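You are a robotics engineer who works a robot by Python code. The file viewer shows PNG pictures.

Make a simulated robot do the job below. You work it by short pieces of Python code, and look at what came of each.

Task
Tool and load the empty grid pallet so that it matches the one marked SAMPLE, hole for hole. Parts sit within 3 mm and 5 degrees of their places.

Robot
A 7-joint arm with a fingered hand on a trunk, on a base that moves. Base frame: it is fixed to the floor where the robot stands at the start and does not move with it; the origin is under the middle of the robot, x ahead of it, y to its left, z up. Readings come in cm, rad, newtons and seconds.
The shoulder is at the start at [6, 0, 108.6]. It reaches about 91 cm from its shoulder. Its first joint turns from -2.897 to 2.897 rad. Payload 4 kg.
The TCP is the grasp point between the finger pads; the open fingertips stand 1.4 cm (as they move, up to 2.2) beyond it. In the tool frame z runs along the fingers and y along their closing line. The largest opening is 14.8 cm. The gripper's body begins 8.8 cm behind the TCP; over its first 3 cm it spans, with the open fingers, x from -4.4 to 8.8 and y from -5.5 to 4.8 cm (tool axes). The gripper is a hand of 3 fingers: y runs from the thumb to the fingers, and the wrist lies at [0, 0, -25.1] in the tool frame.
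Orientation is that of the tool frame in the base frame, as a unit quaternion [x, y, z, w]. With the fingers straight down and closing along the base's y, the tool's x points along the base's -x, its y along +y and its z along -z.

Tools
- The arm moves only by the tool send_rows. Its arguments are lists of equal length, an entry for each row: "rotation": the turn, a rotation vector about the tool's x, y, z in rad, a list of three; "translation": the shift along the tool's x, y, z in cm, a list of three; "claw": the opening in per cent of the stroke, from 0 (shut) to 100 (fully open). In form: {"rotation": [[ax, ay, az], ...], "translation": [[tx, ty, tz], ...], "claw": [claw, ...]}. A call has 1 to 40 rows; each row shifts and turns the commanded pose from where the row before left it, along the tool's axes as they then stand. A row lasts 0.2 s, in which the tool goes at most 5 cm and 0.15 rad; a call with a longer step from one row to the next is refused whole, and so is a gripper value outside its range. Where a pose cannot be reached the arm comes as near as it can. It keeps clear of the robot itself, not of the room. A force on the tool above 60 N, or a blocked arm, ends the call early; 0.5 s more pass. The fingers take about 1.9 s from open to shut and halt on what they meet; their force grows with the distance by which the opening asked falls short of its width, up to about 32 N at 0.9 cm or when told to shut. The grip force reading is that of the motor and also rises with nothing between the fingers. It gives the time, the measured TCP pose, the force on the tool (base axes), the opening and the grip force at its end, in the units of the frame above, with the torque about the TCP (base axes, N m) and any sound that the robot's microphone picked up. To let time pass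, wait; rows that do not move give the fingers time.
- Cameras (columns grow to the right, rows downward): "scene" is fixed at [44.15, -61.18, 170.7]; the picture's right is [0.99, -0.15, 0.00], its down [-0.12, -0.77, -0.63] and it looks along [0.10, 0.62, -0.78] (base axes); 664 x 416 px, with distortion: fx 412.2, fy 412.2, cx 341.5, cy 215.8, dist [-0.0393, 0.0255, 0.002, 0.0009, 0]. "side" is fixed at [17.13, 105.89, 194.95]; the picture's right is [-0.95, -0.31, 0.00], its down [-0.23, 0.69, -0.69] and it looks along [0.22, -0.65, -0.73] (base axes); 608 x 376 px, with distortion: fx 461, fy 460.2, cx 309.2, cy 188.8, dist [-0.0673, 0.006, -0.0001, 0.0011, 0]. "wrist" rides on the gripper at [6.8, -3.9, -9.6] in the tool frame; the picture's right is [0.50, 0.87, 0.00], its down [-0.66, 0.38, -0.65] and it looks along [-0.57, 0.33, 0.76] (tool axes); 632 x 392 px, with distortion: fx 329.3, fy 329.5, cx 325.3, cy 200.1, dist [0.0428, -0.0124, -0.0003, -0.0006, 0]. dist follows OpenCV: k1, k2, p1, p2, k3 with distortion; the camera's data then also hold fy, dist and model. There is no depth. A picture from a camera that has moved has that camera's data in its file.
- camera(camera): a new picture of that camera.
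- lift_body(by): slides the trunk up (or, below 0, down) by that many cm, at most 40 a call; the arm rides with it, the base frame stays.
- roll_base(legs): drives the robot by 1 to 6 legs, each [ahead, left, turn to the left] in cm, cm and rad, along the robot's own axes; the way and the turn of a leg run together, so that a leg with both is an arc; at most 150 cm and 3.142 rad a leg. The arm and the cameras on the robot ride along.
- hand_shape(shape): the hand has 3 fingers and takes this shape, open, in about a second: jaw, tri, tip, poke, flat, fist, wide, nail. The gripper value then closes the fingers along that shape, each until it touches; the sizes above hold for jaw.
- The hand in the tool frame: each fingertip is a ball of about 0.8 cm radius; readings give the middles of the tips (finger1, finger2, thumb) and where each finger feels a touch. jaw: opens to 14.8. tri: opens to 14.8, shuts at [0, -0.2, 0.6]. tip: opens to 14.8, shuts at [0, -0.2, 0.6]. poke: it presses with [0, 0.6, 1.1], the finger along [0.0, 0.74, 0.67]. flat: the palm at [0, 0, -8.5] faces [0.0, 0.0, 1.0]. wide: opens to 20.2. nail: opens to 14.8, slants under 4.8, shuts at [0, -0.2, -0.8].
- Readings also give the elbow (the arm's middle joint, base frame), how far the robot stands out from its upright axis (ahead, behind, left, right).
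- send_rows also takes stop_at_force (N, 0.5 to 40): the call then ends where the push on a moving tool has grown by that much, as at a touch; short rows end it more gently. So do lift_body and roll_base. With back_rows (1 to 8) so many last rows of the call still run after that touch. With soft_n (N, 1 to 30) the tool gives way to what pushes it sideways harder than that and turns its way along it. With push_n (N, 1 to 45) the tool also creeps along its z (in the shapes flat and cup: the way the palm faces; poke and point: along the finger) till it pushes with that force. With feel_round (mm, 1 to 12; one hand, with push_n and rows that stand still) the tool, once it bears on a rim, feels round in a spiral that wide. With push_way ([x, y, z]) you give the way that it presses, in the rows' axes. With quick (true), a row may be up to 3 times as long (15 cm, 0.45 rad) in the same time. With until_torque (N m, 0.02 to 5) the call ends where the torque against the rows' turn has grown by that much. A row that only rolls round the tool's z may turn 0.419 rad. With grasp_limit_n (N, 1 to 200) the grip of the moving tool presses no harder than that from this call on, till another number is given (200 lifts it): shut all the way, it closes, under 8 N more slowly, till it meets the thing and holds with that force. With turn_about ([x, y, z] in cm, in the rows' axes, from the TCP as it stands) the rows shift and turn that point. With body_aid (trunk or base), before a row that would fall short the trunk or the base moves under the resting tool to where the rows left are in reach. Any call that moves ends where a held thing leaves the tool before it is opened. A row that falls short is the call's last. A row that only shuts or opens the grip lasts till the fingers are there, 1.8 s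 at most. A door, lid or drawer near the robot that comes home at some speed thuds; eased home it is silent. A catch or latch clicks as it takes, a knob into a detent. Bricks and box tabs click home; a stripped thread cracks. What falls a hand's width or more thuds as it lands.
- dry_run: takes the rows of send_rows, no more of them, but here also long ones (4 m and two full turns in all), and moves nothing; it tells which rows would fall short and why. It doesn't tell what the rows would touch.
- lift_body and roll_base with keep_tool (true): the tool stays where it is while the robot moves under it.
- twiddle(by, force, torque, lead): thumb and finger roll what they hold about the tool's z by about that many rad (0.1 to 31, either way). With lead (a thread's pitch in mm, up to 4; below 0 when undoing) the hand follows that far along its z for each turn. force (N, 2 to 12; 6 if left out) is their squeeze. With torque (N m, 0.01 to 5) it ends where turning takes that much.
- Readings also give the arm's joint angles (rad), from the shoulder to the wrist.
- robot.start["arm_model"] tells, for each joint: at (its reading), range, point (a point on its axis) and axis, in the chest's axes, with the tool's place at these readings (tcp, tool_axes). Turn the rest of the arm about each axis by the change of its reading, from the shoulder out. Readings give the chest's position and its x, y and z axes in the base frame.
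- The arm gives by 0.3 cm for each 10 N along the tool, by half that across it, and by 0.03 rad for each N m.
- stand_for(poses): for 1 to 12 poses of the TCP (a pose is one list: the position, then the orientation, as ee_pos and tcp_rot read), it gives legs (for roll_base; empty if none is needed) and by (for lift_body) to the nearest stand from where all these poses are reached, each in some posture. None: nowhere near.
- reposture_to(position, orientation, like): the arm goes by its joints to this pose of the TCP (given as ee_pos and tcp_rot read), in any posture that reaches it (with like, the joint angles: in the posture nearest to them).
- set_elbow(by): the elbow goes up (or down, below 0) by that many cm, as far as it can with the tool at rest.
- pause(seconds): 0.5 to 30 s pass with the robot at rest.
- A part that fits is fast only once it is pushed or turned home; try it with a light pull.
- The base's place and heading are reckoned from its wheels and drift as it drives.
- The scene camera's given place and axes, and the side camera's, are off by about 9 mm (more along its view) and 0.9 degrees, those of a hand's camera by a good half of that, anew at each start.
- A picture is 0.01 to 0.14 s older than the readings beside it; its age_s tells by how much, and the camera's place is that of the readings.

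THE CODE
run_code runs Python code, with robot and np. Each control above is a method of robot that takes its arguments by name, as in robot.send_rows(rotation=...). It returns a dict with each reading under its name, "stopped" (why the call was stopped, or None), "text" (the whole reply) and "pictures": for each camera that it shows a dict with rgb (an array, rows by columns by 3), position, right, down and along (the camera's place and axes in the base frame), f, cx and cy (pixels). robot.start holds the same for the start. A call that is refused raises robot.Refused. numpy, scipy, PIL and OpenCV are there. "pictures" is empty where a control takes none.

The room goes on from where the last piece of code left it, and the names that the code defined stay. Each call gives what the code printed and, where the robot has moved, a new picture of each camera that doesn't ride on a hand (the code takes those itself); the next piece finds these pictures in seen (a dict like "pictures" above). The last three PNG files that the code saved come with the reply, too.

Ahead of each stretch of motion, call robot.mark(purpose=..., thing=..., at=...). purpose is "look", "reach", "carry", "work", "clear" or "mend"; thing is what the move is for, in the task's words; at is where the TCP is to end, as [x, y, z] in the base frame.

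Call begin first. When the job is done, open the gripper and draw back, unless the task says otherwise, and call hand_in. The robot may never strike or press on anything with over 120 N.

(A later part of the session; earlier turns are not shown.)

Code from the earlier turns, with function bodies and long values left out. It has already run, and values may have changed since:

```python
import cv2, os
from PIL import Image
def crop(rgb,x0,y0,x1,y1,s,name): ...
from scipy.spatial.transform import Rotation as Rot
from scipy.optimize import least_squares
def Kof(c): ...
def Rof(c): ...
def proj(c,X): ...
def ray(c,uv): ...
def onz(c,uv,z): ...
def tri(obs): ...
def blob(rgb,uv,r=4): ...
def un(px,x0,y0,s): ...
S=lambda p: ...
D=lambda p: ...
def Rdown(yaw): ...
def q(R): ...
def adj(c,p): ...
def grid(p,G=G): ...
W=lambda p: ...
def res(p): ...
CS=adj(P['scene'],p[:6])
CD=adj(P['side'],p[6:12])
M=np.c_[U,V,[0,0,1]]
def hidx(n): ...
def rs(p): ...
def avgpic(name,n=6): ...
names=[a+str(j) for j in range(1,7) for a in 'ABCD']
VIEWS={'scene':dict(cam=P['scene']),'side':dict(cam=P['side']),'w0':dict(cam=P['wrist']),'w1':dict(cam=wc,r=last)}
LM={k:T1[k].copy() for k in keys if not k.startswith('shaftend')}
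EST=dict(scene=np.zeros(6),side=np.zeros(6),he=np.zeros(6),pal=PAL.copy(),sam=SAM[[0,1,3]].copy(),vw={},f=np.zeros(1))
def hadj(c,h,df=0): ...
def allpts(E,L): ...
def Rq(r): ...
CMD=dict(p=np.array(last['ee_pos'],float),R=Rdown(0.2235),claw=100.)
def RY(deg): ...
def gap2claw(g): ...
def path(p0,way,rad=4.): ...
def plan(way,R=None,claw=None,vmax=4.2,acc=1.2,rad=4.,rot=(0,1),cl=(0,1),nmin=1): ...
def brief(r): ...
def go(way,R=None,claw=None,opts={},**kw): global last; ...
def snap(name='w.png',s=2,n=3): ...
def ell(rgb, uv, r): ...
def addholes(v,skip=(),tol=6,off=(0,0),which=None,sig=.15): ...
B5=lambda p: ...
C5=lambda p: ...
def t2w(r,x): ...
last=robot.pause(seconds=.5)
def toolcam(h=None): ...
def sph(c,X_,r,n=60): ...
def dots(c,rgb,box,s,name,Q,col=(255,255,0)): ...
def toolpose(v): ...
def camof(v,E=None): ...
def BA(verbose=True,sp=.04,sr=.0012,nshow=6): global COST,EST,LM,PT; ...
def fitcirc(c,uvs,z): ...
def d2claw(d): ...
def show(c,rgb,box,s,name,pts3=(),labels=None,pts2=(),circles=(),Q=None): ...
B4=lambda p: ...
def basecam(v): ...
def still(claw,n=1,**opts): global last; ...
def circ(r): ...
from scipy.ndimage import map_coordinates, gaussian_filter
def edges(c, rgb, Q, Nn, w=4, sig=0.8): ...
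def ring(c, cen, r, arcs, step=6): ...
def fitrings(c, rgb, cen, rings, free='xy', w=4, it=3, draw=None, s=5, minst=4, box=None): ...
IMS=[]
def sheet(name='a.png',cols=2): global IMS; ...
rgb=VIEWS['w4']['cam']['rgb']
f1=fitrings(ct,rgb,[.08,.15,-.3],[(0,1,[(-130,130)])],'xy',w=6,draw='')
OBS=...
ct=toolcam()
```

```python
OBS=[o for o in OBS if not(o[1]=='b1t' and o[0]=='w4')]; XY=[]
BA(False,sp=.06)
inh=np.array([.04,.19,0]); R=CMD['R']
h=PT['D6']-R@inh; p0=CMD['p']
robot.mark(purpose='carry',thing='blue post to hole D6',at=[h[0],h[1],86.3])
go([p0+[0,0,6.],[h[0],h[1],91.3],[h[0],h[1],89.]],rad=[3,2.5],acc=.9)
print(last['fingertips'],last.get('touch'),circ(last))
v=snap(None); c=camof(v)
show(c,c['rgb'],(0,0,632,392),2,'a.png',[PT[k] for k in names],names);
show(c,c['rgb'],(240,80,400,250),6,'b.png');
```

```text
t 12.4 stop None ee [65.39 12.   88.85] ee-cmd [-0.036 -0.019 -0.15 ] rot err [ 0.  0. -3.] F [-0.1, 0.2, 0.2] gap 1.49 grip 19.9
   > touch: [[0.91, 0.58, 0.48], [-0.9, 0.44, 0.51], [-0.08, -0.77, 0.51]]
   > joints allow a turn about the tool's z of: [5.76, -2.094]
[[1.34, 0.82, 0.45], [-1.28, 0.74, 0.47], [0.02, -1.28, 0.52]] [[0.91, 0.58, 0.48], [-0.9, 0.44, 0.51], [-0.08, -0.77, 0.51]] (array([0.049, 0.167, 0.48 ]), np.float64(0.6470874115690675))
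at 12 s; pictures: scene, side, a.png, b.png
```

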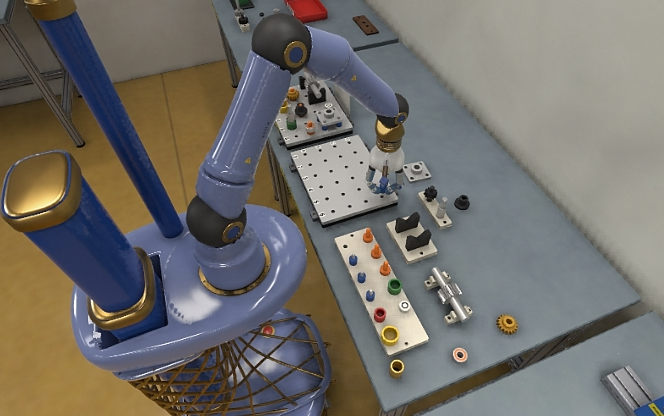

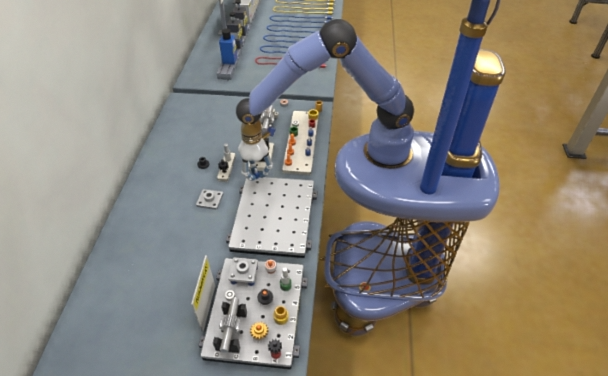

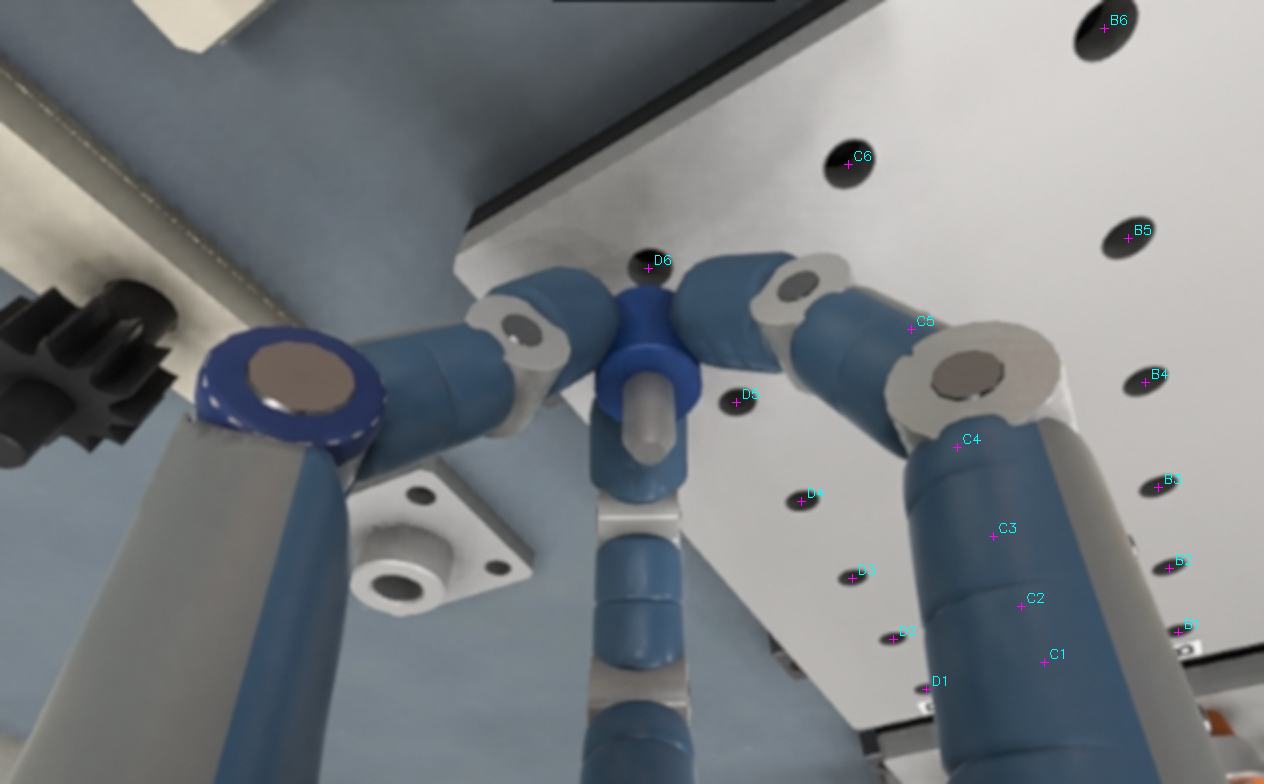

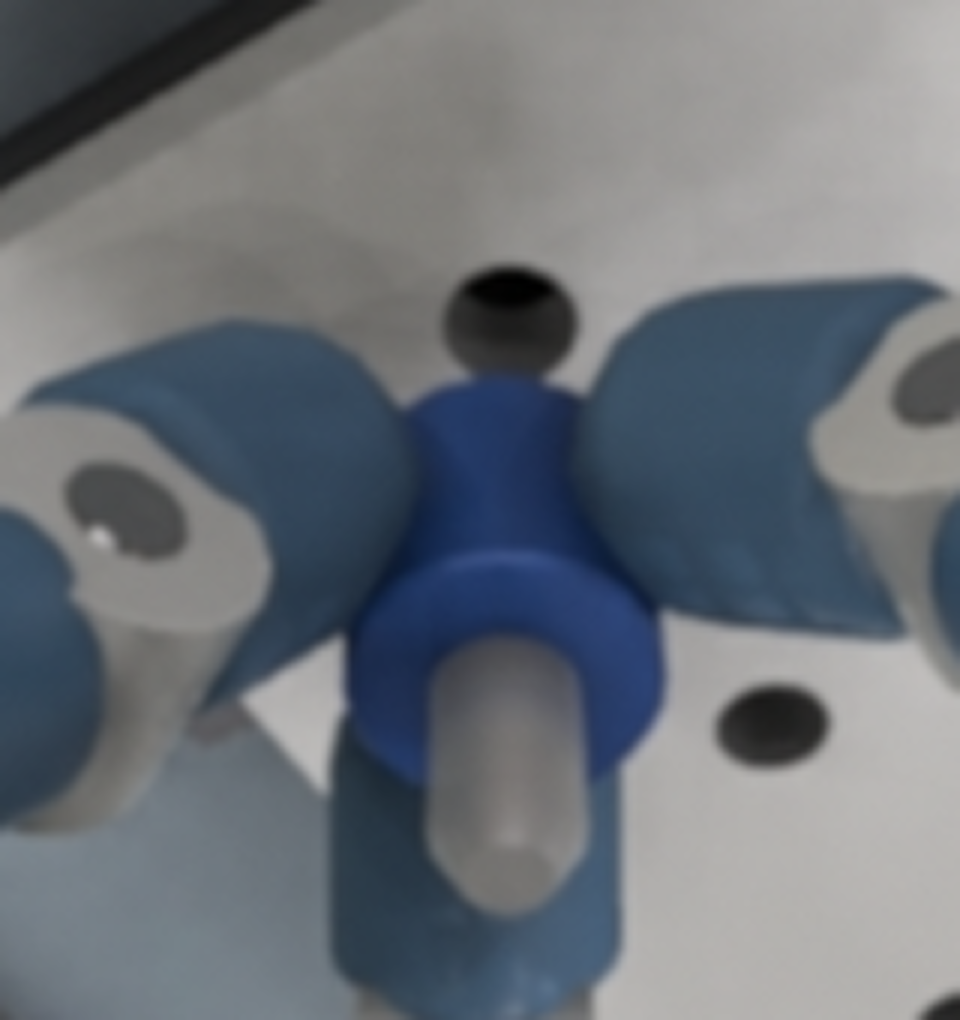

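```python
def addholes(v,skip=(),tol=5,off=(0,0),which=None,sig=.15,quiet=False):
    c=camof(v); rgb=VIEWS[v]['cam']['rgb']; got=[]
    for n in (which or names):
        if n in skip or any(o[0]==v and o[1]==n for o in OBS): continue
        X_=PT[n]; Y=(X_-c['position'])@Rof(c).T
        if Y[2]<3 or np.hypot(Y[0],Y[1])/Y[2]>1.2: continue
        t=np.linspace(0,2*np.pi,40,endpoint=False); Q=proj(c,X_+.49*np.c_[np.cos(t),np.sin(t),0*t]); p=proj(c,X_)[0]
        e=ell(rgb,p+off,int(np.linalg.norm(Q-p,axis=1).max()+3.5))
        if e is None or np.linalg.norm(e[0]-p-off)>tol: continue
        A=cv2.contourArea(Q.astype(np.float32))
        if not .72<e[1]/A<1.25: continue
        m=cv2.moments(Q.astype(np.float32)); bias=np.array([m['m10'],m['m01']])/m['m00']-p
        uv=e[0]-bias
        if A>150:
            x0=onz(c,uv,X_[2])[0]; f=fitrings(c,rgb,x0,[(0,.5,[(0,350)])],'xyr',w=2.5,it=2); uv=proj(c,f[0])[0]
        OBS.append((v,n,uv,sig)); got.append('%s(%.1f,%.1f)'%(n,*(uv-p)))
    if not quiet: print(v,' '.join(got))
def localfit(v,sp=.1,sr=.0025):
    L=[o for o in OBS if o[0]==v]
    if not L: return
    X_=np.array([PT[o[1]] for o in L]); uv=np.array([o[2] for o in L]); sg=np.array([o[3] for o in L])[:,None]
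    cb=hadj(basecam(v),EST['he'],EST['f'][0])
    s=least_squares(lambda p:np.r_[((proj(adj(cb,p),X_)-uv)/sg).ravel(),p[:3]/sp,p[3:]/sr],np.zeros(6),loss='soft_l1',f_scale=2,x_scale=[.1]*3+[.002]*3)
    EST['vw'][v]=s.x; print('local',v,len(L),(s.x*[1,1,1,1e3,1e3,1e3]).round(2),'max px',np.abs(proj(adj(cb,s.x),X_)-uv).max().round(2))
def w2t(v,X_):
    c=camof(v); ct=toolcam(); return ((np.array(X_)-c['position'])@Rof(c).T)@Rof(ct)+ct['position']
def t2wv(v,x):
    c=camof(v); ct=toolcam(); return ((np.array(x)-ct['position'])@Rof(ct).T)@Rof(c)+c['position']
addholes('w5'); c=camof('w5')
f=fitrings(c,c['rgb'],PT['D6'],[(0,.5,[(-130,130)])],'xyr',draw=''); print(f); OBS.append(('w5','D6',proj(c,f[0])[0],.2))
BA(sp=.06,nshow=3)
ct=toolcam(); rgb=VIEWS['w5']['cam']['rgb']
print(fitrings(ct,rgb,[.04,.19,-.35],[(0,1,[(-130,130)]),(1.8,1,[(-25,25)])],'xy',w=5,draw=''))
print(fitrings(ct,rgb,[.04,.19,-.35],[(0,1,[(-130,130)]),(1.8,1,[(-25,25)])],'xyz',w=5,draw=''))
print(w2t('w5',PT['D6']))
sheet(cols=3)
```

```text
w5 B2(-0.3,-0.5) D2(0.0,-0.2) B3(-0.2,-0.4) D3(0.1,-0.2) B4(-0.1,-0.2) D4(0.3,-0.2) B5(0.0,0.1) D5(0.4,-0.1) C6(0.7,0.3)
(array([65.241, 12.156, 84.818]), np.float64(0.014699392814156526), array([0., 0.]), 0.09, 44)
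cost 49.9 he [0.1   0.055 0.112] [ 4.224 -9.264 -3.79 ] sd [0.028 0.05  0.18 ] [0.796 1.437 1.65 ] f [-0.]
pal [45.847 32.356 84.79   0.225  4.802] [0.075 0.143 0.147 0.002 0.01 ]
w3 18 rms 0.25 max 1.33 [-0.04 -0.05 -0.06 -0.34 -0.54 -1.07]
w4 6 rms 0.05 max 0.11 [ 0.03 -0.03 -0.   -0.28 -1.04  0.94]
w5 10 rms 0.06 max 0.18 [ 0.02 -0.02  0.01  0.63  1.01  0.43]
(array([-0.002,  0.216, -0.35 ]), np.float64(0.0), array([0., 0.]), 0.34, 49)
(array([-0.05 ,  0.252, -0.272]), np.float64(0.0), array([0., 0.]), 0.22, 49)
[-0.033  0.323  4.057]
at 12 s; pictures: a.png
```

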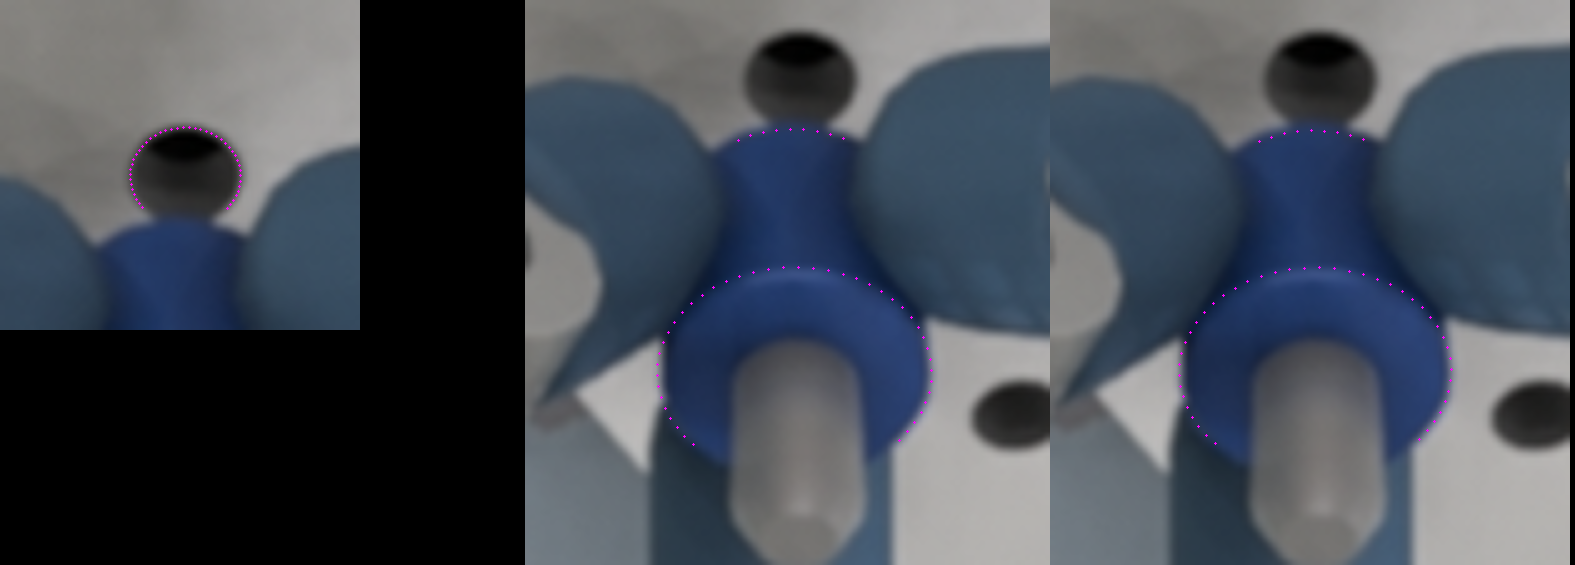

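```python
z0=last['ee_pos'][2]; p0=CMD['p'].copy(); d=CMD['R']@np.array([-.03,.11,0])
go([p0+d+[0,0,-.8],p0+d+[0,0,-2.95]],rad=.4,acc=.4,vmax=.5,opts=dict(stop_at_force=8))
print('went',z0-last['ee_pos'][2],last['torque'],circ(last))
v=snap(None); c=camof(v); show(c,c['rgb'],(240,80,400,250),6,'b.png',circles=[(PT['D6'],1.)]);
```

```text
t 14.2 stop None ee [65.32 12.02 86.24] ee-cmd [-0.053 -0.1    0.19 ] rot err [ 1. -2. -1.] F [1.1, -1.8, 6.3] gap 1.49 grip 20.1
   > touch: [[0.9, 0.61, 0.51], [-0.8, 0.53, 0.48], [0.0, -0.75, 0.47]]
   > joints allow a turn about the tool's z of: [5.76, -2.094]
went 2.6099999999999994 [-0.01, 0.02, -0.01] (array([0.049, 0.167, 0.48 ]), np.float64(0.6470874115690675))
at 14 s; pictures: scene, side, b.png
```

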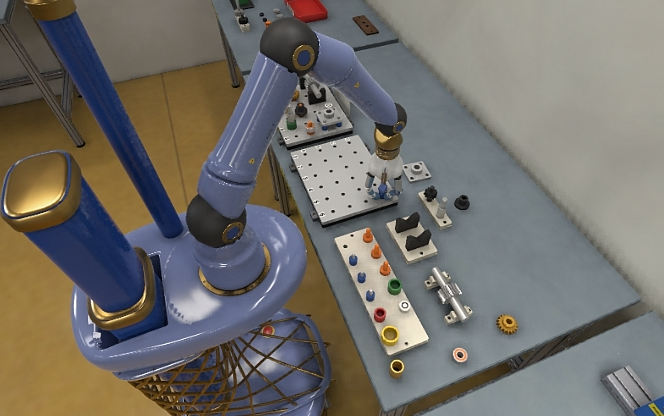

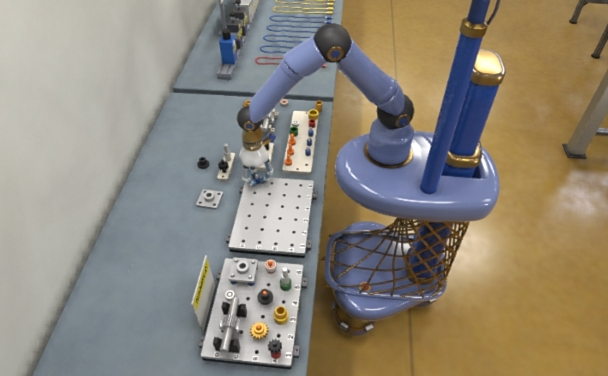

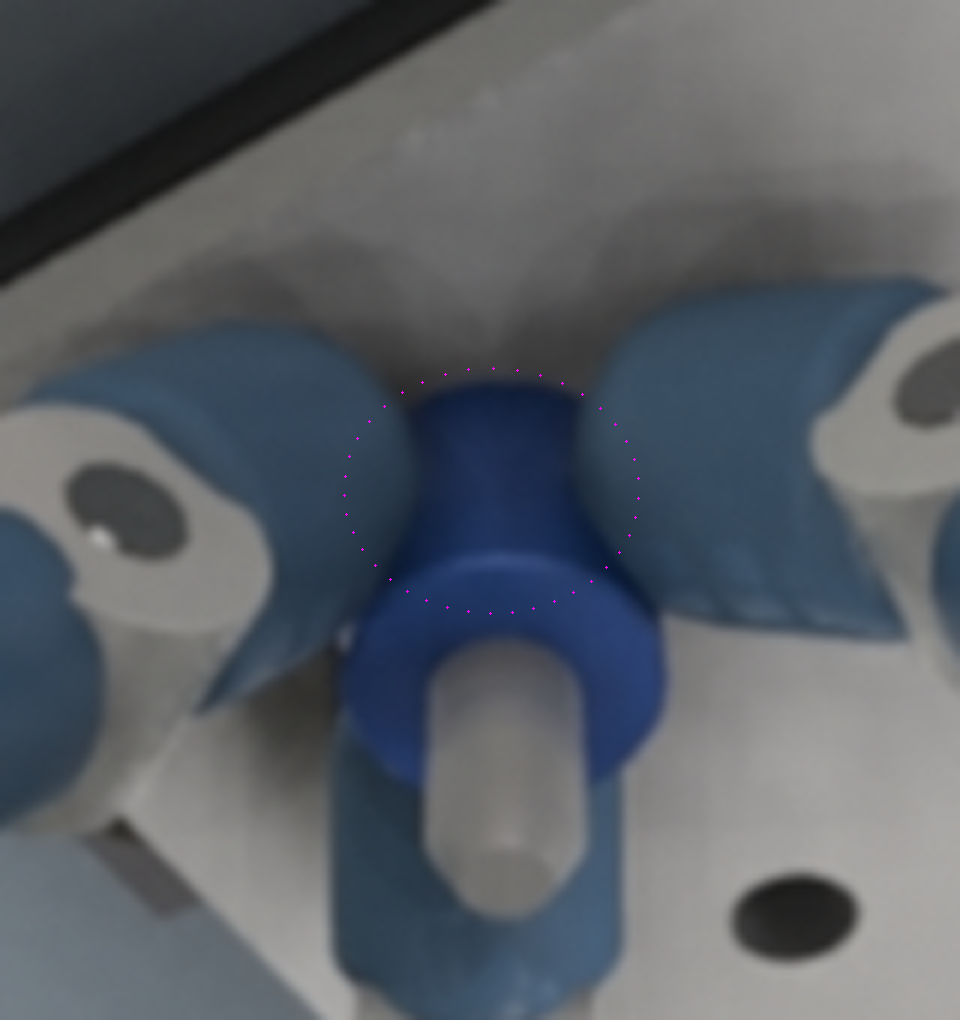

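```python
addholes('w6'); BA(False,sp=.06); print(PT['D6'],w2t('w6',PT['D6']))
zr=LM['rackhole1'][2]; print(zr)
rv_=LM['rackhole1']-LM['rackhole2']; rv_/=np.linalg.norm(rv_); print(np.degrees(np.arctan2(-rv_[0],rv_[1])),np.degrees(EST['pal'][3]))
RK={}
for k,v_,r_,h_ in [('bl1','w1',1,1.8),('bl1','w3',1,1.8),('bl2','w1',1,1.8),('bl2','w3',1,1.8),('bl3','w1',1,1.8),('bl4','w1',1,1.8),('or2','w2',1.3,.8),('or2','w3',1.3,.8),('or1','w1',1.3,.8),('or2','w1',1.3,.8),('or3','w1',1.3,.8),
    ('red','w1',1.2,2.),('yellow','w1',1.8,2.),('green','w1',1.5,2.),('white','w1',1.2,1.1)]:
    c=camof(v_); cup=k[:2] not in('bl','or')
    f=fitrings(c,c['rgb'],[*LM[k][:2],zr],[(0,r_,[(-80,80)]),(h_,r_,[(90,270)] if cup else [(80,130),(230,280)])],'xyr',w=3,draw='',s=5)
    print(k,v_,f[0],f[0]@M,round(r_+f[1],2),f[3:],LM[k]@M)
sheet(cols=4)
```

```text
w6 B2(1.6,0.7) D2(1.1,0.6) B3(1.5,0.5) D3(1.0,0.5) B4(1.6,0.4) D4(0.9,0.4) B5(1.6,0.2) D5(1.0,0.4) B6(1.6,0.2)
[65.242 12.168 84.801] [0.032 0.162 1.52 ]
83.66203885716781
13.026169493714757 12.935844835971574
bl1 w1 [52.886 -1.933 83.662] [ 51.125 -13.671  83.662] 0.95 (0.1, 45) [ 51.078 -13.737  87.264]
bl1 w3 [52.898 -1.932 83.662] [ 51.136 -13.673  83.662] 1.0 (0.13, 45) [ 51.078 -13.737  87.264]
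bl2 w1 [54.05  -7.001 83.662] [ 51.13  -18.871  83.662] 0.96 (0.1, 45) [ 51.11  -18.894  87.288]
bl2 w3 [54.059 -7.006 83.662] [ 51.137 -18.878  83.662] 1.01 (0.17, 29) [ 51.11  -18.894  87.288]
bl3 w1 [ 55.209 -12.062  83.662] [ 51.132 -24.063  83.662] 0.96 (0.07, 45) [ 51.218 -23.981  86.81 ]
bl4 w1 [ 56.376 -17.137  83.662] [ 51.138 -29.27   83.662] 0.96 (0.07, 45) [ 51.211 -29.168  86.851]
or2 w2 [60.138 -5.616 83.662] [ 57.374 -18.878  83.662] 1.33 (0.3, 45) [ 57.305 -18.912  87.758]
or2 w3 [60.094 -5.618 83.662] [ 57.331 -18.87   83.662] 1.29 (0.12, 35) [ 57.305 -18.912  87.758]
or1 w1 [58.966 -0.509 83.662] [ 57.369 -13.639  83.662] 1.29 (0.15, 45) [ 57.319 -13.677  87.801]
or2 w1 [60.133 -5.565 83.662] [ 57.38  -18.827  83.662] 1.3 (0.18, 45) [ 57.305 -18.912  87.758]
or3 w1 [ 61.287 -10.647  83.662] [ 57.373 -24.039  83.662] 1.29 (0.14, 45) [ 57.263 -24.108  87.798]
red w1 [ 57.566 -22.165  83.662] [ 51.178 -34.437  83.662] 1.3 (0.15, 58) [ 51.102 -34.43   85.779]
yellow w1 [ 58.552 -27.379  83.662] [ 50.977 -39.741  83.662] 1.72 (0.35, 48) [ 51.032 -39.661  85.773]
green w1 [ 62.307 -15.83   83.662] [ 57.212 -29.318  83.662] 1.46 (0.24, 53) [ 57.309 -29.257  85.844]
white w1 [ 63.627 -20.824  83.662] [ 57.386 -34.481  83.662] 1.37 (0.24, 52) [ 57.393 -34.468  84.885]
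at 14 s; pictures: none, as the robot has not moved
```

```python
ct=toolcam()
def fj(uv,az,sg,off=.95):
    d=ray(ct,uv)[0]; o=ct['position']; a=np.radians(az); e=np.array([np.cos(a),np.sin(a),0]); n=np.array([-np.sin(a),np.cos(a),0])
    t=(sg*off-o@n)/(d@n); x=o+t*d; return np.array([x@e,x[2]]).round(2)
for nm,L in {'r3.1':[(420,287),(163,352),(888,250),(1076,355)],'r1.4':[(521,330),(301,376),(798,286),(968,376)],'open':[(86,150),(20,348),(1162,151),(1240,346)]}.items():
    print(nm,'thumb',fj(W(L[0]),-90,1),fj(W(L[1]),-90,1),'f1',fj(W(L[2]),30,-1),fj(W(L[3]),30,-1))
show(CS,seen['scene']['rgb'],(345,130,425,210),8,'a.png'); show(CD,seen['side']['rgb'],(220,115,300,195),8,'b.png');
IMS=[]
c=camof('w1'); zr=83.66
def rk(row,k): return (np.array([[51.135,57.35][row],-13.67-5.2*k,zr])@M.T)
for k,p_,r_,h_ in [('red',rk(0,4),1.3,2.2),('yellow',rk(0,5),1.9,2.2),('green',rk(1,3),1.6,2.2),('white',rk(1,4),1.35,1.2)]:
    f=fitrings(c,c['rgb'],p_,[(0,r_,[(-80,80)]),(h_,r_,[(90,270)])],'r',w=3,draw='',s=6); print(k,r_+f[1],f[3:])
sheet('c.png')
```

```text
r3.1 thumb [ 3.95 -1.67] [ 5.75 -4.35] f1 [ 4.63 -1.28] [ 5.63 -4.36]
r1.4 thumb [ 2.47 -1.63] [ 4.62 -4.02] f1 [ 3.33 -1.14] [ 4.7  -4.11]
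open thumb [ 7.72 -1.85] [ 6.58 -4.85] f1 [ 7.69 -1.81] [ 6.67 -4.93]
red 1.2578100043552807 (0.08, 58)
yellow 1.869230917859493 (0.23, 41)
green 1.5588562611335608 (0.11, 33)
white 1.344167128928629 (0.18, 54)
at 14 s; pictures: a.png, b.png, c.png
```

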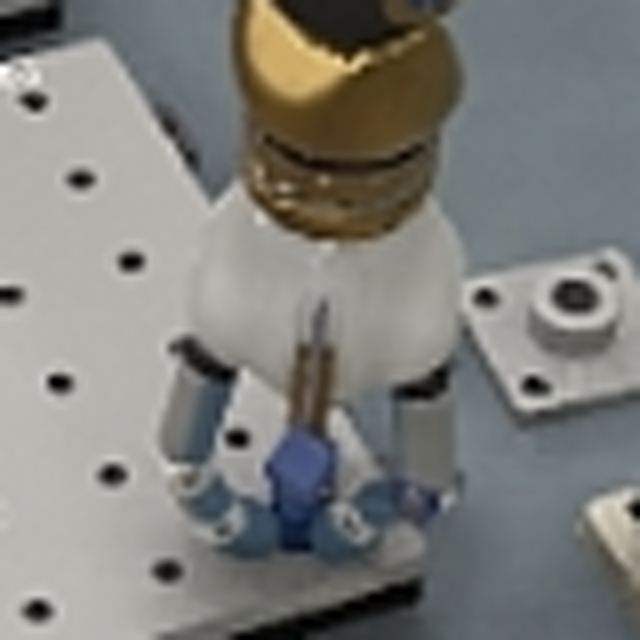

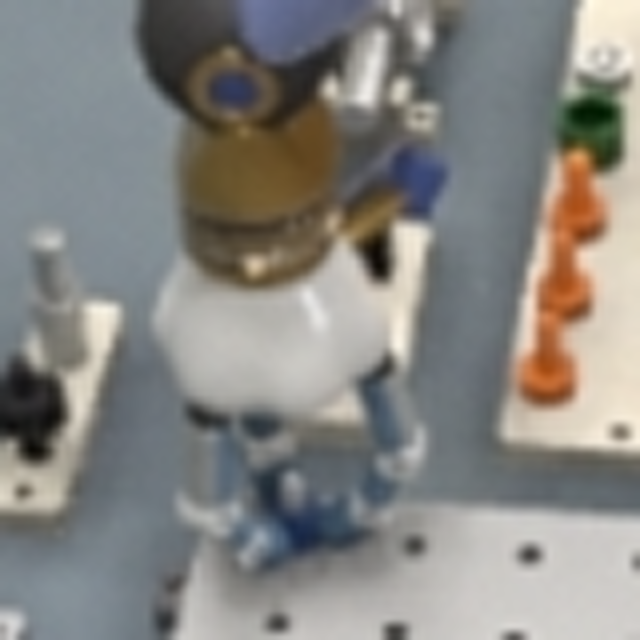

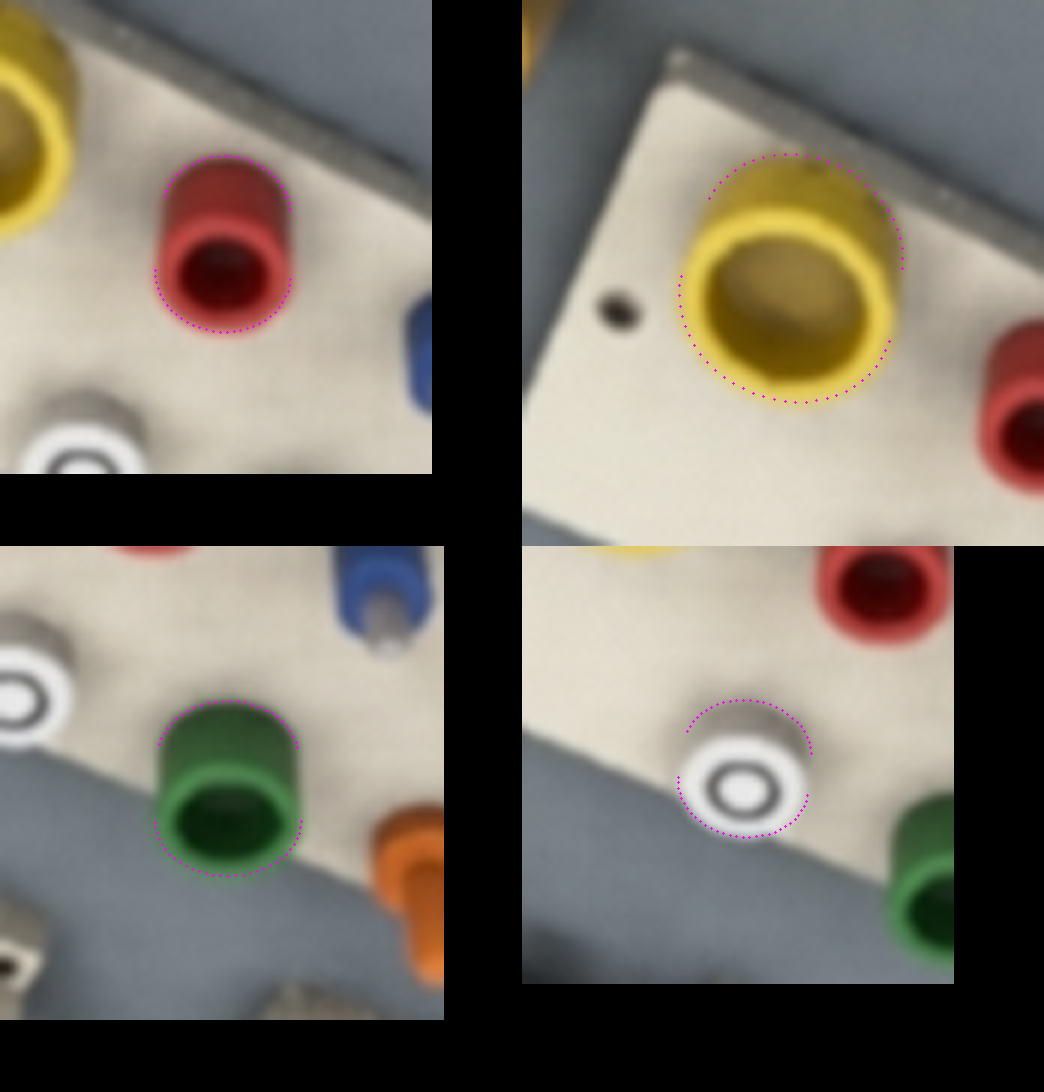

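```python
ZP=float(EST['pal'][2]); ZR=83.66
ang=float(EST['pal'][3]); Ma=M.copy()
def uvw(u,v,z=0): return np.array([u,v,z])@Ma.T
SH={'blue':[(1.,1.8),(.48,3.6)],'orange':[(1.3,.8),(.6,4.15)],'red':[(1.3,2.2)],'yellow':[(1.9,2.2)],'green':[(1.6,2.2)],'white':[(1.35,1.2)]}
OBJ={}
def put(name,kind,p): OBJ[name]=[('c',p[0],p[1],r,p[2]+h) for r,h in SH[kind]]
for k in range(1,4): put('bl%d'%(k+1),'blue',rk(0,k))
put('bl1','blue',PT['D6'])
for k in range(3): put('or%d'%(k+1),'orange',rk(1,k))
put('red','red',rk(0,4));put('yellow','yellow',rk(0,5));put('green','green',rk(1,3));put('white','white',rk(1,4))
def fingers(rt):
    out=[]
    for az in (30,150,270):
        th_=az==270
        dj=(np.interp(rt,[1.4,3.1,8.2],[2.6,4.1,7.7] if th_ else [3.35,4.65,7.7]),np.interp(rt,[1.4,3.1,8.2],[-1.6,-1.6,-1.8] if th_ else [-1.1,-1.25,-1.8]))
        mj=(np.interp(rt,[1.4,3.1,8.2],[4.7,5.7,6.6]),-4.2); ch=np.array([(rt,np.interp(rt,[1.4,3.1,5.5,8.2],[.5,.6,1.,.6]),.85),(*dj,1.08),(*mj,1.15),(3.6,-8.5,1.1)])
        for a,b in zip(ch[:-1],ch[1:]):
            for t in np.linspace(0,1,7):
                r_,z_,s_=a+(b-a)*t; out.append([r_*np.cos(np.radians(az)),r_*np.sin(np.radians(az)),z_,s_])
    return np.array(out)
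def clear(p,R,gap,skip=()):
    F=fingers(gap/2+.8); Q=np.array(p)+F[:,:3]@R.T; best=(99,None)
    for n,L in OBJ.items():
        if n in skip: continue
        for o in L:
            if o[0]=='c': dh=np.clip(np.hypot(Q[:,0]-o[1],Q[:,1]-o[2])-o[3],0,None)
            else:
                d_=(Q[:,:2]-o[1:3])@np.array([[np.cos(o[5]),-np.sin(o[5])],[np.sin(o[5]),np.cos(o[5])]]); dh=np.linalg.norm(np.clip(np.abs(d_)-o[3],0,None),axis=1)
            d=(np.hypot(dh,np.clip(Q[:,2]-o[4],0,None))-F[:,3]).min()
            if d<best[0]: best=(round(float(d),2),n)
    return best
def scan(p,gap,skip=(),yaws=range(-60,61,10)):
    print('  '.join('%d:%.1f%s'%(y,*(lambda b:(b[0],b[1] if b[0]<1 else ''))(clear(p,RY(y),gap,skip))) for y in yaws))
def release(gap,thing,nxt=None):
    robot.mark(purpose='clear',thing=thing,at=CMD['p'].tolist()); still(gap2claw(gap))
def pick(thing,xy,z,yaw,gap,zt=91.5,off=(.03,.08),grip=20,up=None):
    R=RY(yaw); p=np.r_[xy[0],xy[1],z]-R@np.r_[off,0]; p0=CMD['p']
    robot.mark(purpose='reach',thing=thing,at=p.tolist())
    zt1=up or zt
    go([[p0[0],p0[1],max(zt1,p0[2])],[p[0],p[1],zt],p],R,gap2claw(gap),rad=2.5,acc=1.,rot=(.15,.8),cl=(.2,.6))
    if last['stopped'] or np.linalg.norm(last['ft_force'])>4: raise RuntimeError('contact')
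    still(0,grasp_limit_n=grip); cc,rr=circ(last); print('in hand',cc,'r',round(rr,2)); return cc
def carry(thing,X_,zh,yaw,zt=91.5,inh=None,zend=None,up=None):
    R=RY(yaw); inh=circ(last)[0] if inh is None else inh; h=np.array(X_)-R@np.r_[inh[:2],0]; p0=CMD['p']
    robot.mark(purpose='carry',thing=thing,at=[h[0],h[1],zend or zh-2.6])
    go([[p0[0],p0[1],up or zt],[h[0],h[1],max(zt,zh)],[h[0],h[1],zh]],R,rad=[3,2.5],acc=1.,rot=(.2,.85))
    return look(X_)
def look(X_=None):
    v=snap(None); addholes(v,quiet=True); localfit(v); c=camof(v); show(c,c['rgb'],(0,0,632,392),2,'a.png',[PT[k] for k in names],names)
    if X_ is not None: print(v,'target in tool',w2t(v,X_),'fingers',circ(last))
    return v
def lower(dxy,dz,F=8,first=.8,vmax=.5,R=None):
    z0=last['ee_pos'][2]; p0=CMD['p'].copy(); d=CMD['R']@np.r_[dxy[:2],0]
    go([p0+d+[0,0,-first],p0+d+[0,0,-dz]],R,rad=.4,acc=.4,vmax=vmax,rot=(0,first/dz),opts=dict(stop_at_force=F))
    if last['stopped']:
        CMD['p']=np.array(last['ee_pos'],float)
    print('went',round(z0-last['ee_pos'][2],2),'torque',last['torque'])
scan(np.r_[rk(0,1)[:2],85.3],3.8,['bl2']); scan(PT['D5']+[0,0,1.5],3.6); print(clear(CMD['p'],CMD['R'],3.6,['bl1']))
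release(3.6,'blue post at D6'); print(last['fingertips'])
pick('blue post',rk(0,1),85.4,30,3.6)
v=carry('blue post to hole D5',PT['D5'],89.1,30)
```

```text
-60:1.4  -50:0.6or2  -40:-0.1or2  -30:-0.4or2  -20:-0.1or2  -10:-0.2bl3  0:-0.5bl3  10:-0.2bl3  20:0.4bl3  30:1.0bl3  40:1.5  50:1.5  60:1.5
-60:2.3  -50:1.7  -40:1.2  -30:0.7bl1  -20:0.1bl1  -10:-0.5bl1  0:-0.7bl1  10:-0.5bl1  20:0.1bl1  30:0.7bl1  40:1.2  50:1.7  60:2.3
(9.91, 'or1')
t 16.4 stop None ee [65.32 12.04 86.25] ee-cmd [-0.053 -0.08   0.2  ] rot err [-2. -1. -1.] F [-0.2, -0.6, 0.6] gap 3.74 grip 0.1
   > mean force: [-0.03, -0.25, 0.76]
   > joints allow a turn about the tool's z of: [5.76, -2.094]
[[2.31, 1.29, 0.56], [-2.23, 1.35, 0.55], [0.08, -2.57, 0.52]]
t 19.3 stop None ee [54.16 -6.89 85.46] ee-cmd [0.029 0.147 0.06 ] rot err [-2. -1. -2.] F [0.1, -0.4, -0.2] gap 3.75 grip 0.0
   > joints allow a turn about the tool's z of: [6.283, -1.92]
t 20.8 stop None ee [54.15 -6.88 85.47] ee-cmd [0.019 0.157 0.07 ] rot err [-2. -1. -2.] F [1.1, 0.4, 0.4] gap 1.64 grip 20.2
   > mean force: [-0.07, -0.22, -0.03]
   > touch: [[1.01, 0.53, 0.5], [-0.74, 0.53, 0.52], [-0.01, -0.97, 0.5]]
   > joints allow a turn about the tool's z of: [6.283, -1.92]
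in hand [ 0.165 -0.049  0.497] r 0.69
t 23.7 stop None ee [64.04 17.09 89.16] ee-cmd [-0.215  0.096  0.06 ] rot err [-3.  1. -4.] F [-0.7, -0.4, 0.0] gap 1.71 grip 20.4
   > touch: [[1.0, 0.5, 0.49], [-0.62, 0.47, 0.45], [-0.04, -1.0, 0.48]]
   > joints allow a turn about the tool's z of: [5.585, -2.094]
local w7 9 [-0.04 -0.05 -0.01  1.23 -0.17  0.66] max px 0.09
w7 target in tool [ 0.109 -0.166  4.374] fingers (array([ 0.107, -0.014,  0.467]), np.float64(0.6220059503298021))
at 24 s; pictures: scene, side, a.png
```

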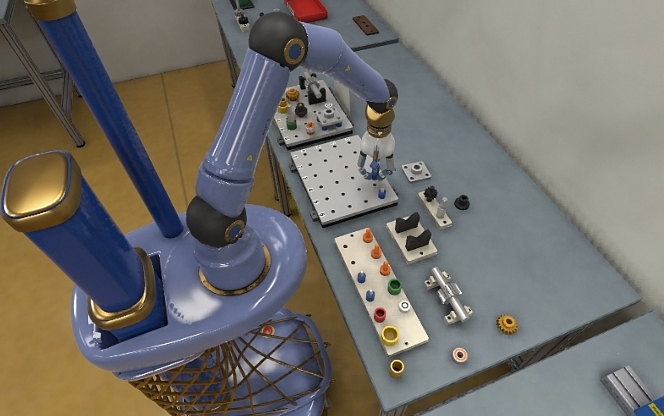

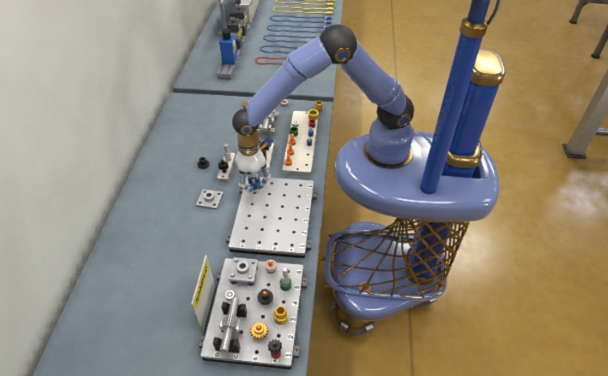

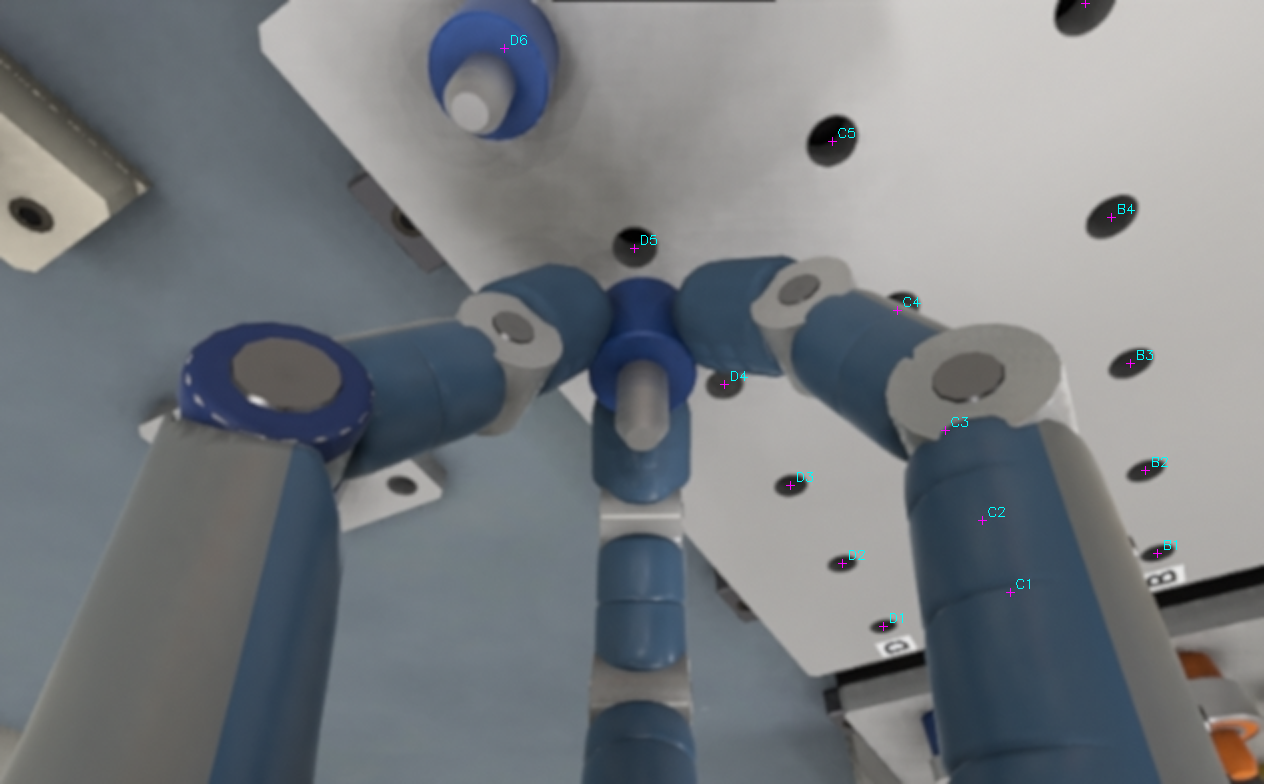

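```python
def held(v,rings,z0,xy=None,w=6):
    ct=toolcam(); rgb=VIEWS[v]['cam']['rgb']; cc=circ(last)[0] if xy is None else np.array(xy)
    best=min((fitrings(ct,rgb,[cc[0],cc[1],z0+dz],rings,'xyz',w=w) for dz in(-.15,0,.15)),key=lambda f:f[3]-f[4]*.01)
    f=fitrings(ct,rgb,best[0],rings,'xyz',w=2,it=1,draw='')
    # slide along the viewing ray to agree with the fingers in the camera's azimuth
    x=f[0]; d=x-ct['position']; a=d[:2]/np.linalg.norm(d[:2]); k=((cc[:2]-x[:2])@a)/(d[:2]@a); x2=x+d*k
    print('camera',x,f[3:],'fingers',cc,'on ray',x2); return x,x2
BL=[(0,1,[(-130,130)]),(1.8,1,[(-25,25)])]
x,x2=held(v,BL,-.25); tg=w2t(v,PT['D5']); xx=(x+x2)/2
c=camof(v); print('D6 post',fitrings(c,c['rgb'],PT['D6']+[0,0,1.8],[(0,1,[(60,130),(230,300)])],'xyz')[0]-PT['D6'])
dz=tg[2]-(xx[2]+1.8); print('expect',dz)
lower(tg-xx,dz+.3)
sheet('b.png')
```

```text
camera [ 0.04   0.084 -0.129] (0.16, 48) fingers [ 0.107 -0.014  0.467] on ray [ 0.133  0.031 -0.261]
D6 post [-0.015  0.043  1.879]
expect 2.7694540899148103
t 26.1 stop stopped in row 8: the force on the tool changed by as much as was asked; the commanded pose now lies on the row's line, as far along as the tool got ee [64.36 16.9  86.56] ee-cmd [-0.031  0.085  0.529] rot err [-2. -1. -4.] F [-1.0, -0.6, 1.6] gap 1.73 grip 20.2
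   > touch: [[0.98, 0.66, 0.52], [-0.7, 0.45, 0.44], [0.0, -0.93, 0.53]]
   > joints allow a turn about the tool's z of: [5.585, -2.094]
   > stopped in row 8: the force on the tool changed by as much as was asked; the commanded pose now lies on the row's line, as far along as the tool got
went 2.6 torque [-0.01, 0.03, -0.01]
at 26 s; pictures: scene, side, b.png
```

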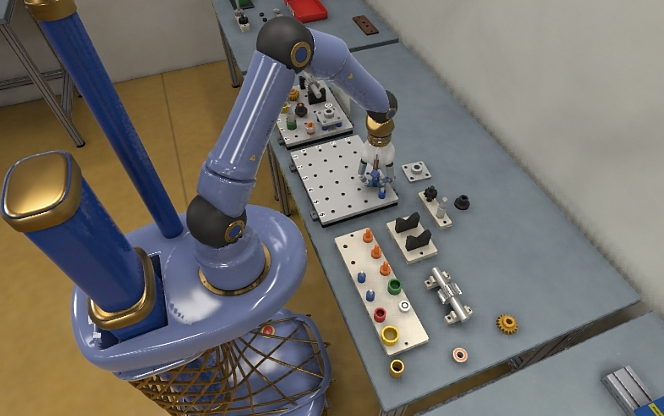

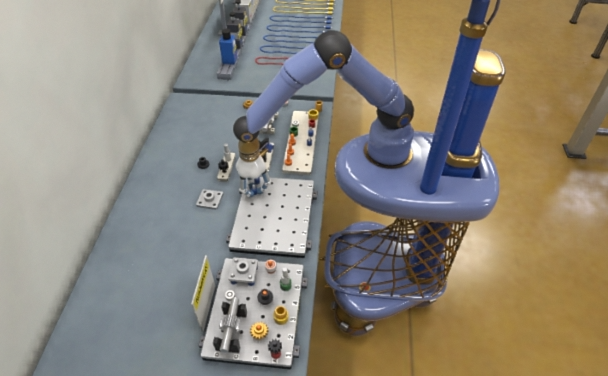

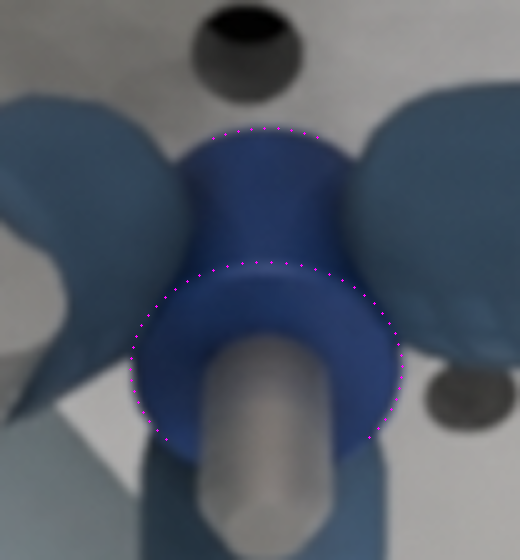

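```python
CMD['p']=np.array([64.36+.031,16.9-.085,86.5])
def lower(dxy,dz,F=8,first=.8,vmax=.5,R=None):
    z0=last['ee_pos'][2]; p0=CMD['p'].copy(); d=CMD['R']@np.r_[dxy[:2],0]
    go([p0+d+[0,0,-first],p0+d+[0,0,-dz]],R,rad=.4,acc=.4,vmax=vmax,rot=(0,first/dz),opts=dict(stop_at_force=F))
    if last['stopped']: CMD['p'][2]=last['ee_pos'][2]-.05
    w_=z0-last['ee_pos'][2]; print('went',round(w_,2),'torque',last['torque']); return w_
def brief(r):
    R=Rq(r); e=Rot.from_matrix(R@CMD['R'].T).as_rotvec()
    print('t',r['time'],'STOP '+r['stopped'][:70] if r['stopped'] else '','ee',np.array(r['ee_pos']),'err',(np.array(r['ee_pos'])-CMD['p']).round(2),(e*1000).round(0),'F',r['ft_force'],'gap',r['finger_gap'],'grip',r['finger_force'])
    std=('time','ee_pos','tcp_rot','ft_force','torque','finger_gap','finger_force','shape','fingertips','joint angles','elbow','trunk travel','robot x','stands out','chest','joints allow','touch','mean force','stopped in')
    for l in r['text'].split('\n'):
        if not l.startswith(std): print('   >',l)
put('bl2','blue',PT['D5'])
scan(np.r_[rk(0,2)[:2],85.4],3.6,['bl3'],range(-30,71,10)); scan(PT['C6']+[0,0,1.5],3.6,yaws=range(-30,71,10))
assert clear(np.r_[rk(0,2)[:2],85.4],RY(35),3.6,['bl3'])[0]>.5 and clear(PT['C6']+[0,0,1.5],RY(35),3.6)[0]>.3
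release(3.6,'blue post at D5')
pick('blue post',rk(0,2),85.4,35,3.6)
v=carry('blue post to hole C6',PT['C6'],89.1,35)
x,x2=held(v,BL,-.2); tg=w2t(v,PT['C6']); xx=(x+x2)/2
dz=tg[2]-(xx[2]+1.8); print('expect',dz)
assert np.linalg.norm((x-x2)[:2])<.25
lower(tg-xx,dz+.3)
sheet('b.png')
```

```text
-30:-0.3or3  -20:0.0or3  -10:-0.1bl4  0:-0.3bl4  10:-0.1bl4  20:0.4bl4  30:1.0  40:1.5  50:1.9  60:1.6  70:0.8or3
-30:-1.1bl1  -20:-0.7bl1  -10:-0.1bl1  0:0.5bl1  10:0.5bl2  20:0.5bl2  30:0.9bl2  40:1.5  50:1.2  60:0.7bl1  70:0.1bl1
t 27.4  ee [64.24 16.9  86.52] err [-0.15  0.09  0.02] [-2. -1. -4.] F [-0.6, -0.2, 0.0] gap 3.57 grip 0.1
t 30.7  ee [ 55.22 -12.21  85.29] err [-0.07 -0.11 -0.11] [-1. -3.  1.] F [-0.1, -0.1, -0.8] gap 3.57 grip 0.0
t 32.2  ee [ 55.25 -12.21  85.27] err [-0.04 -0.11 -0.13] [-1. -3.  1.] F [0.0, 0.2, -0.7] gap 1.64 grip 20.0
in hand [0.016 0.193 0.473] r 0.62
t 34.9  ee [60.85 11.09 88.95] err [ 0.13  0.11 -0.15] [-3. -3.  1.] F [-0.3, -0.2, -0.5] gap 1.64 grip 19.8
local w8 11 [-0.05 -0.04 -0.05 -0.66  0.17  0.49] max px 0.11
w8 target in tool [0.041 0.337 4.102] fingers (array([-0.069,  0.249,  0.5  ]), np.float64(0.679079636197055))
camera [-0.056  0.158 -0.413] (0.35, 50) fingers [-0.069  0.249  0.5  ] on ray [-0.104  0.186 -0.347]
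expect 2.681435674127684
t 36.8  ee [60.57 11.15 86.25] err [0.06 0.15 0.13] [-0. -4.  1.] F [0.0, -1.7, 5.2] gap 1.66 grip 19.9
went 2.7 torque [-0.03, 0.05, 0.0]
at 37 s; pictures: scene, side, a.png, b.png
```

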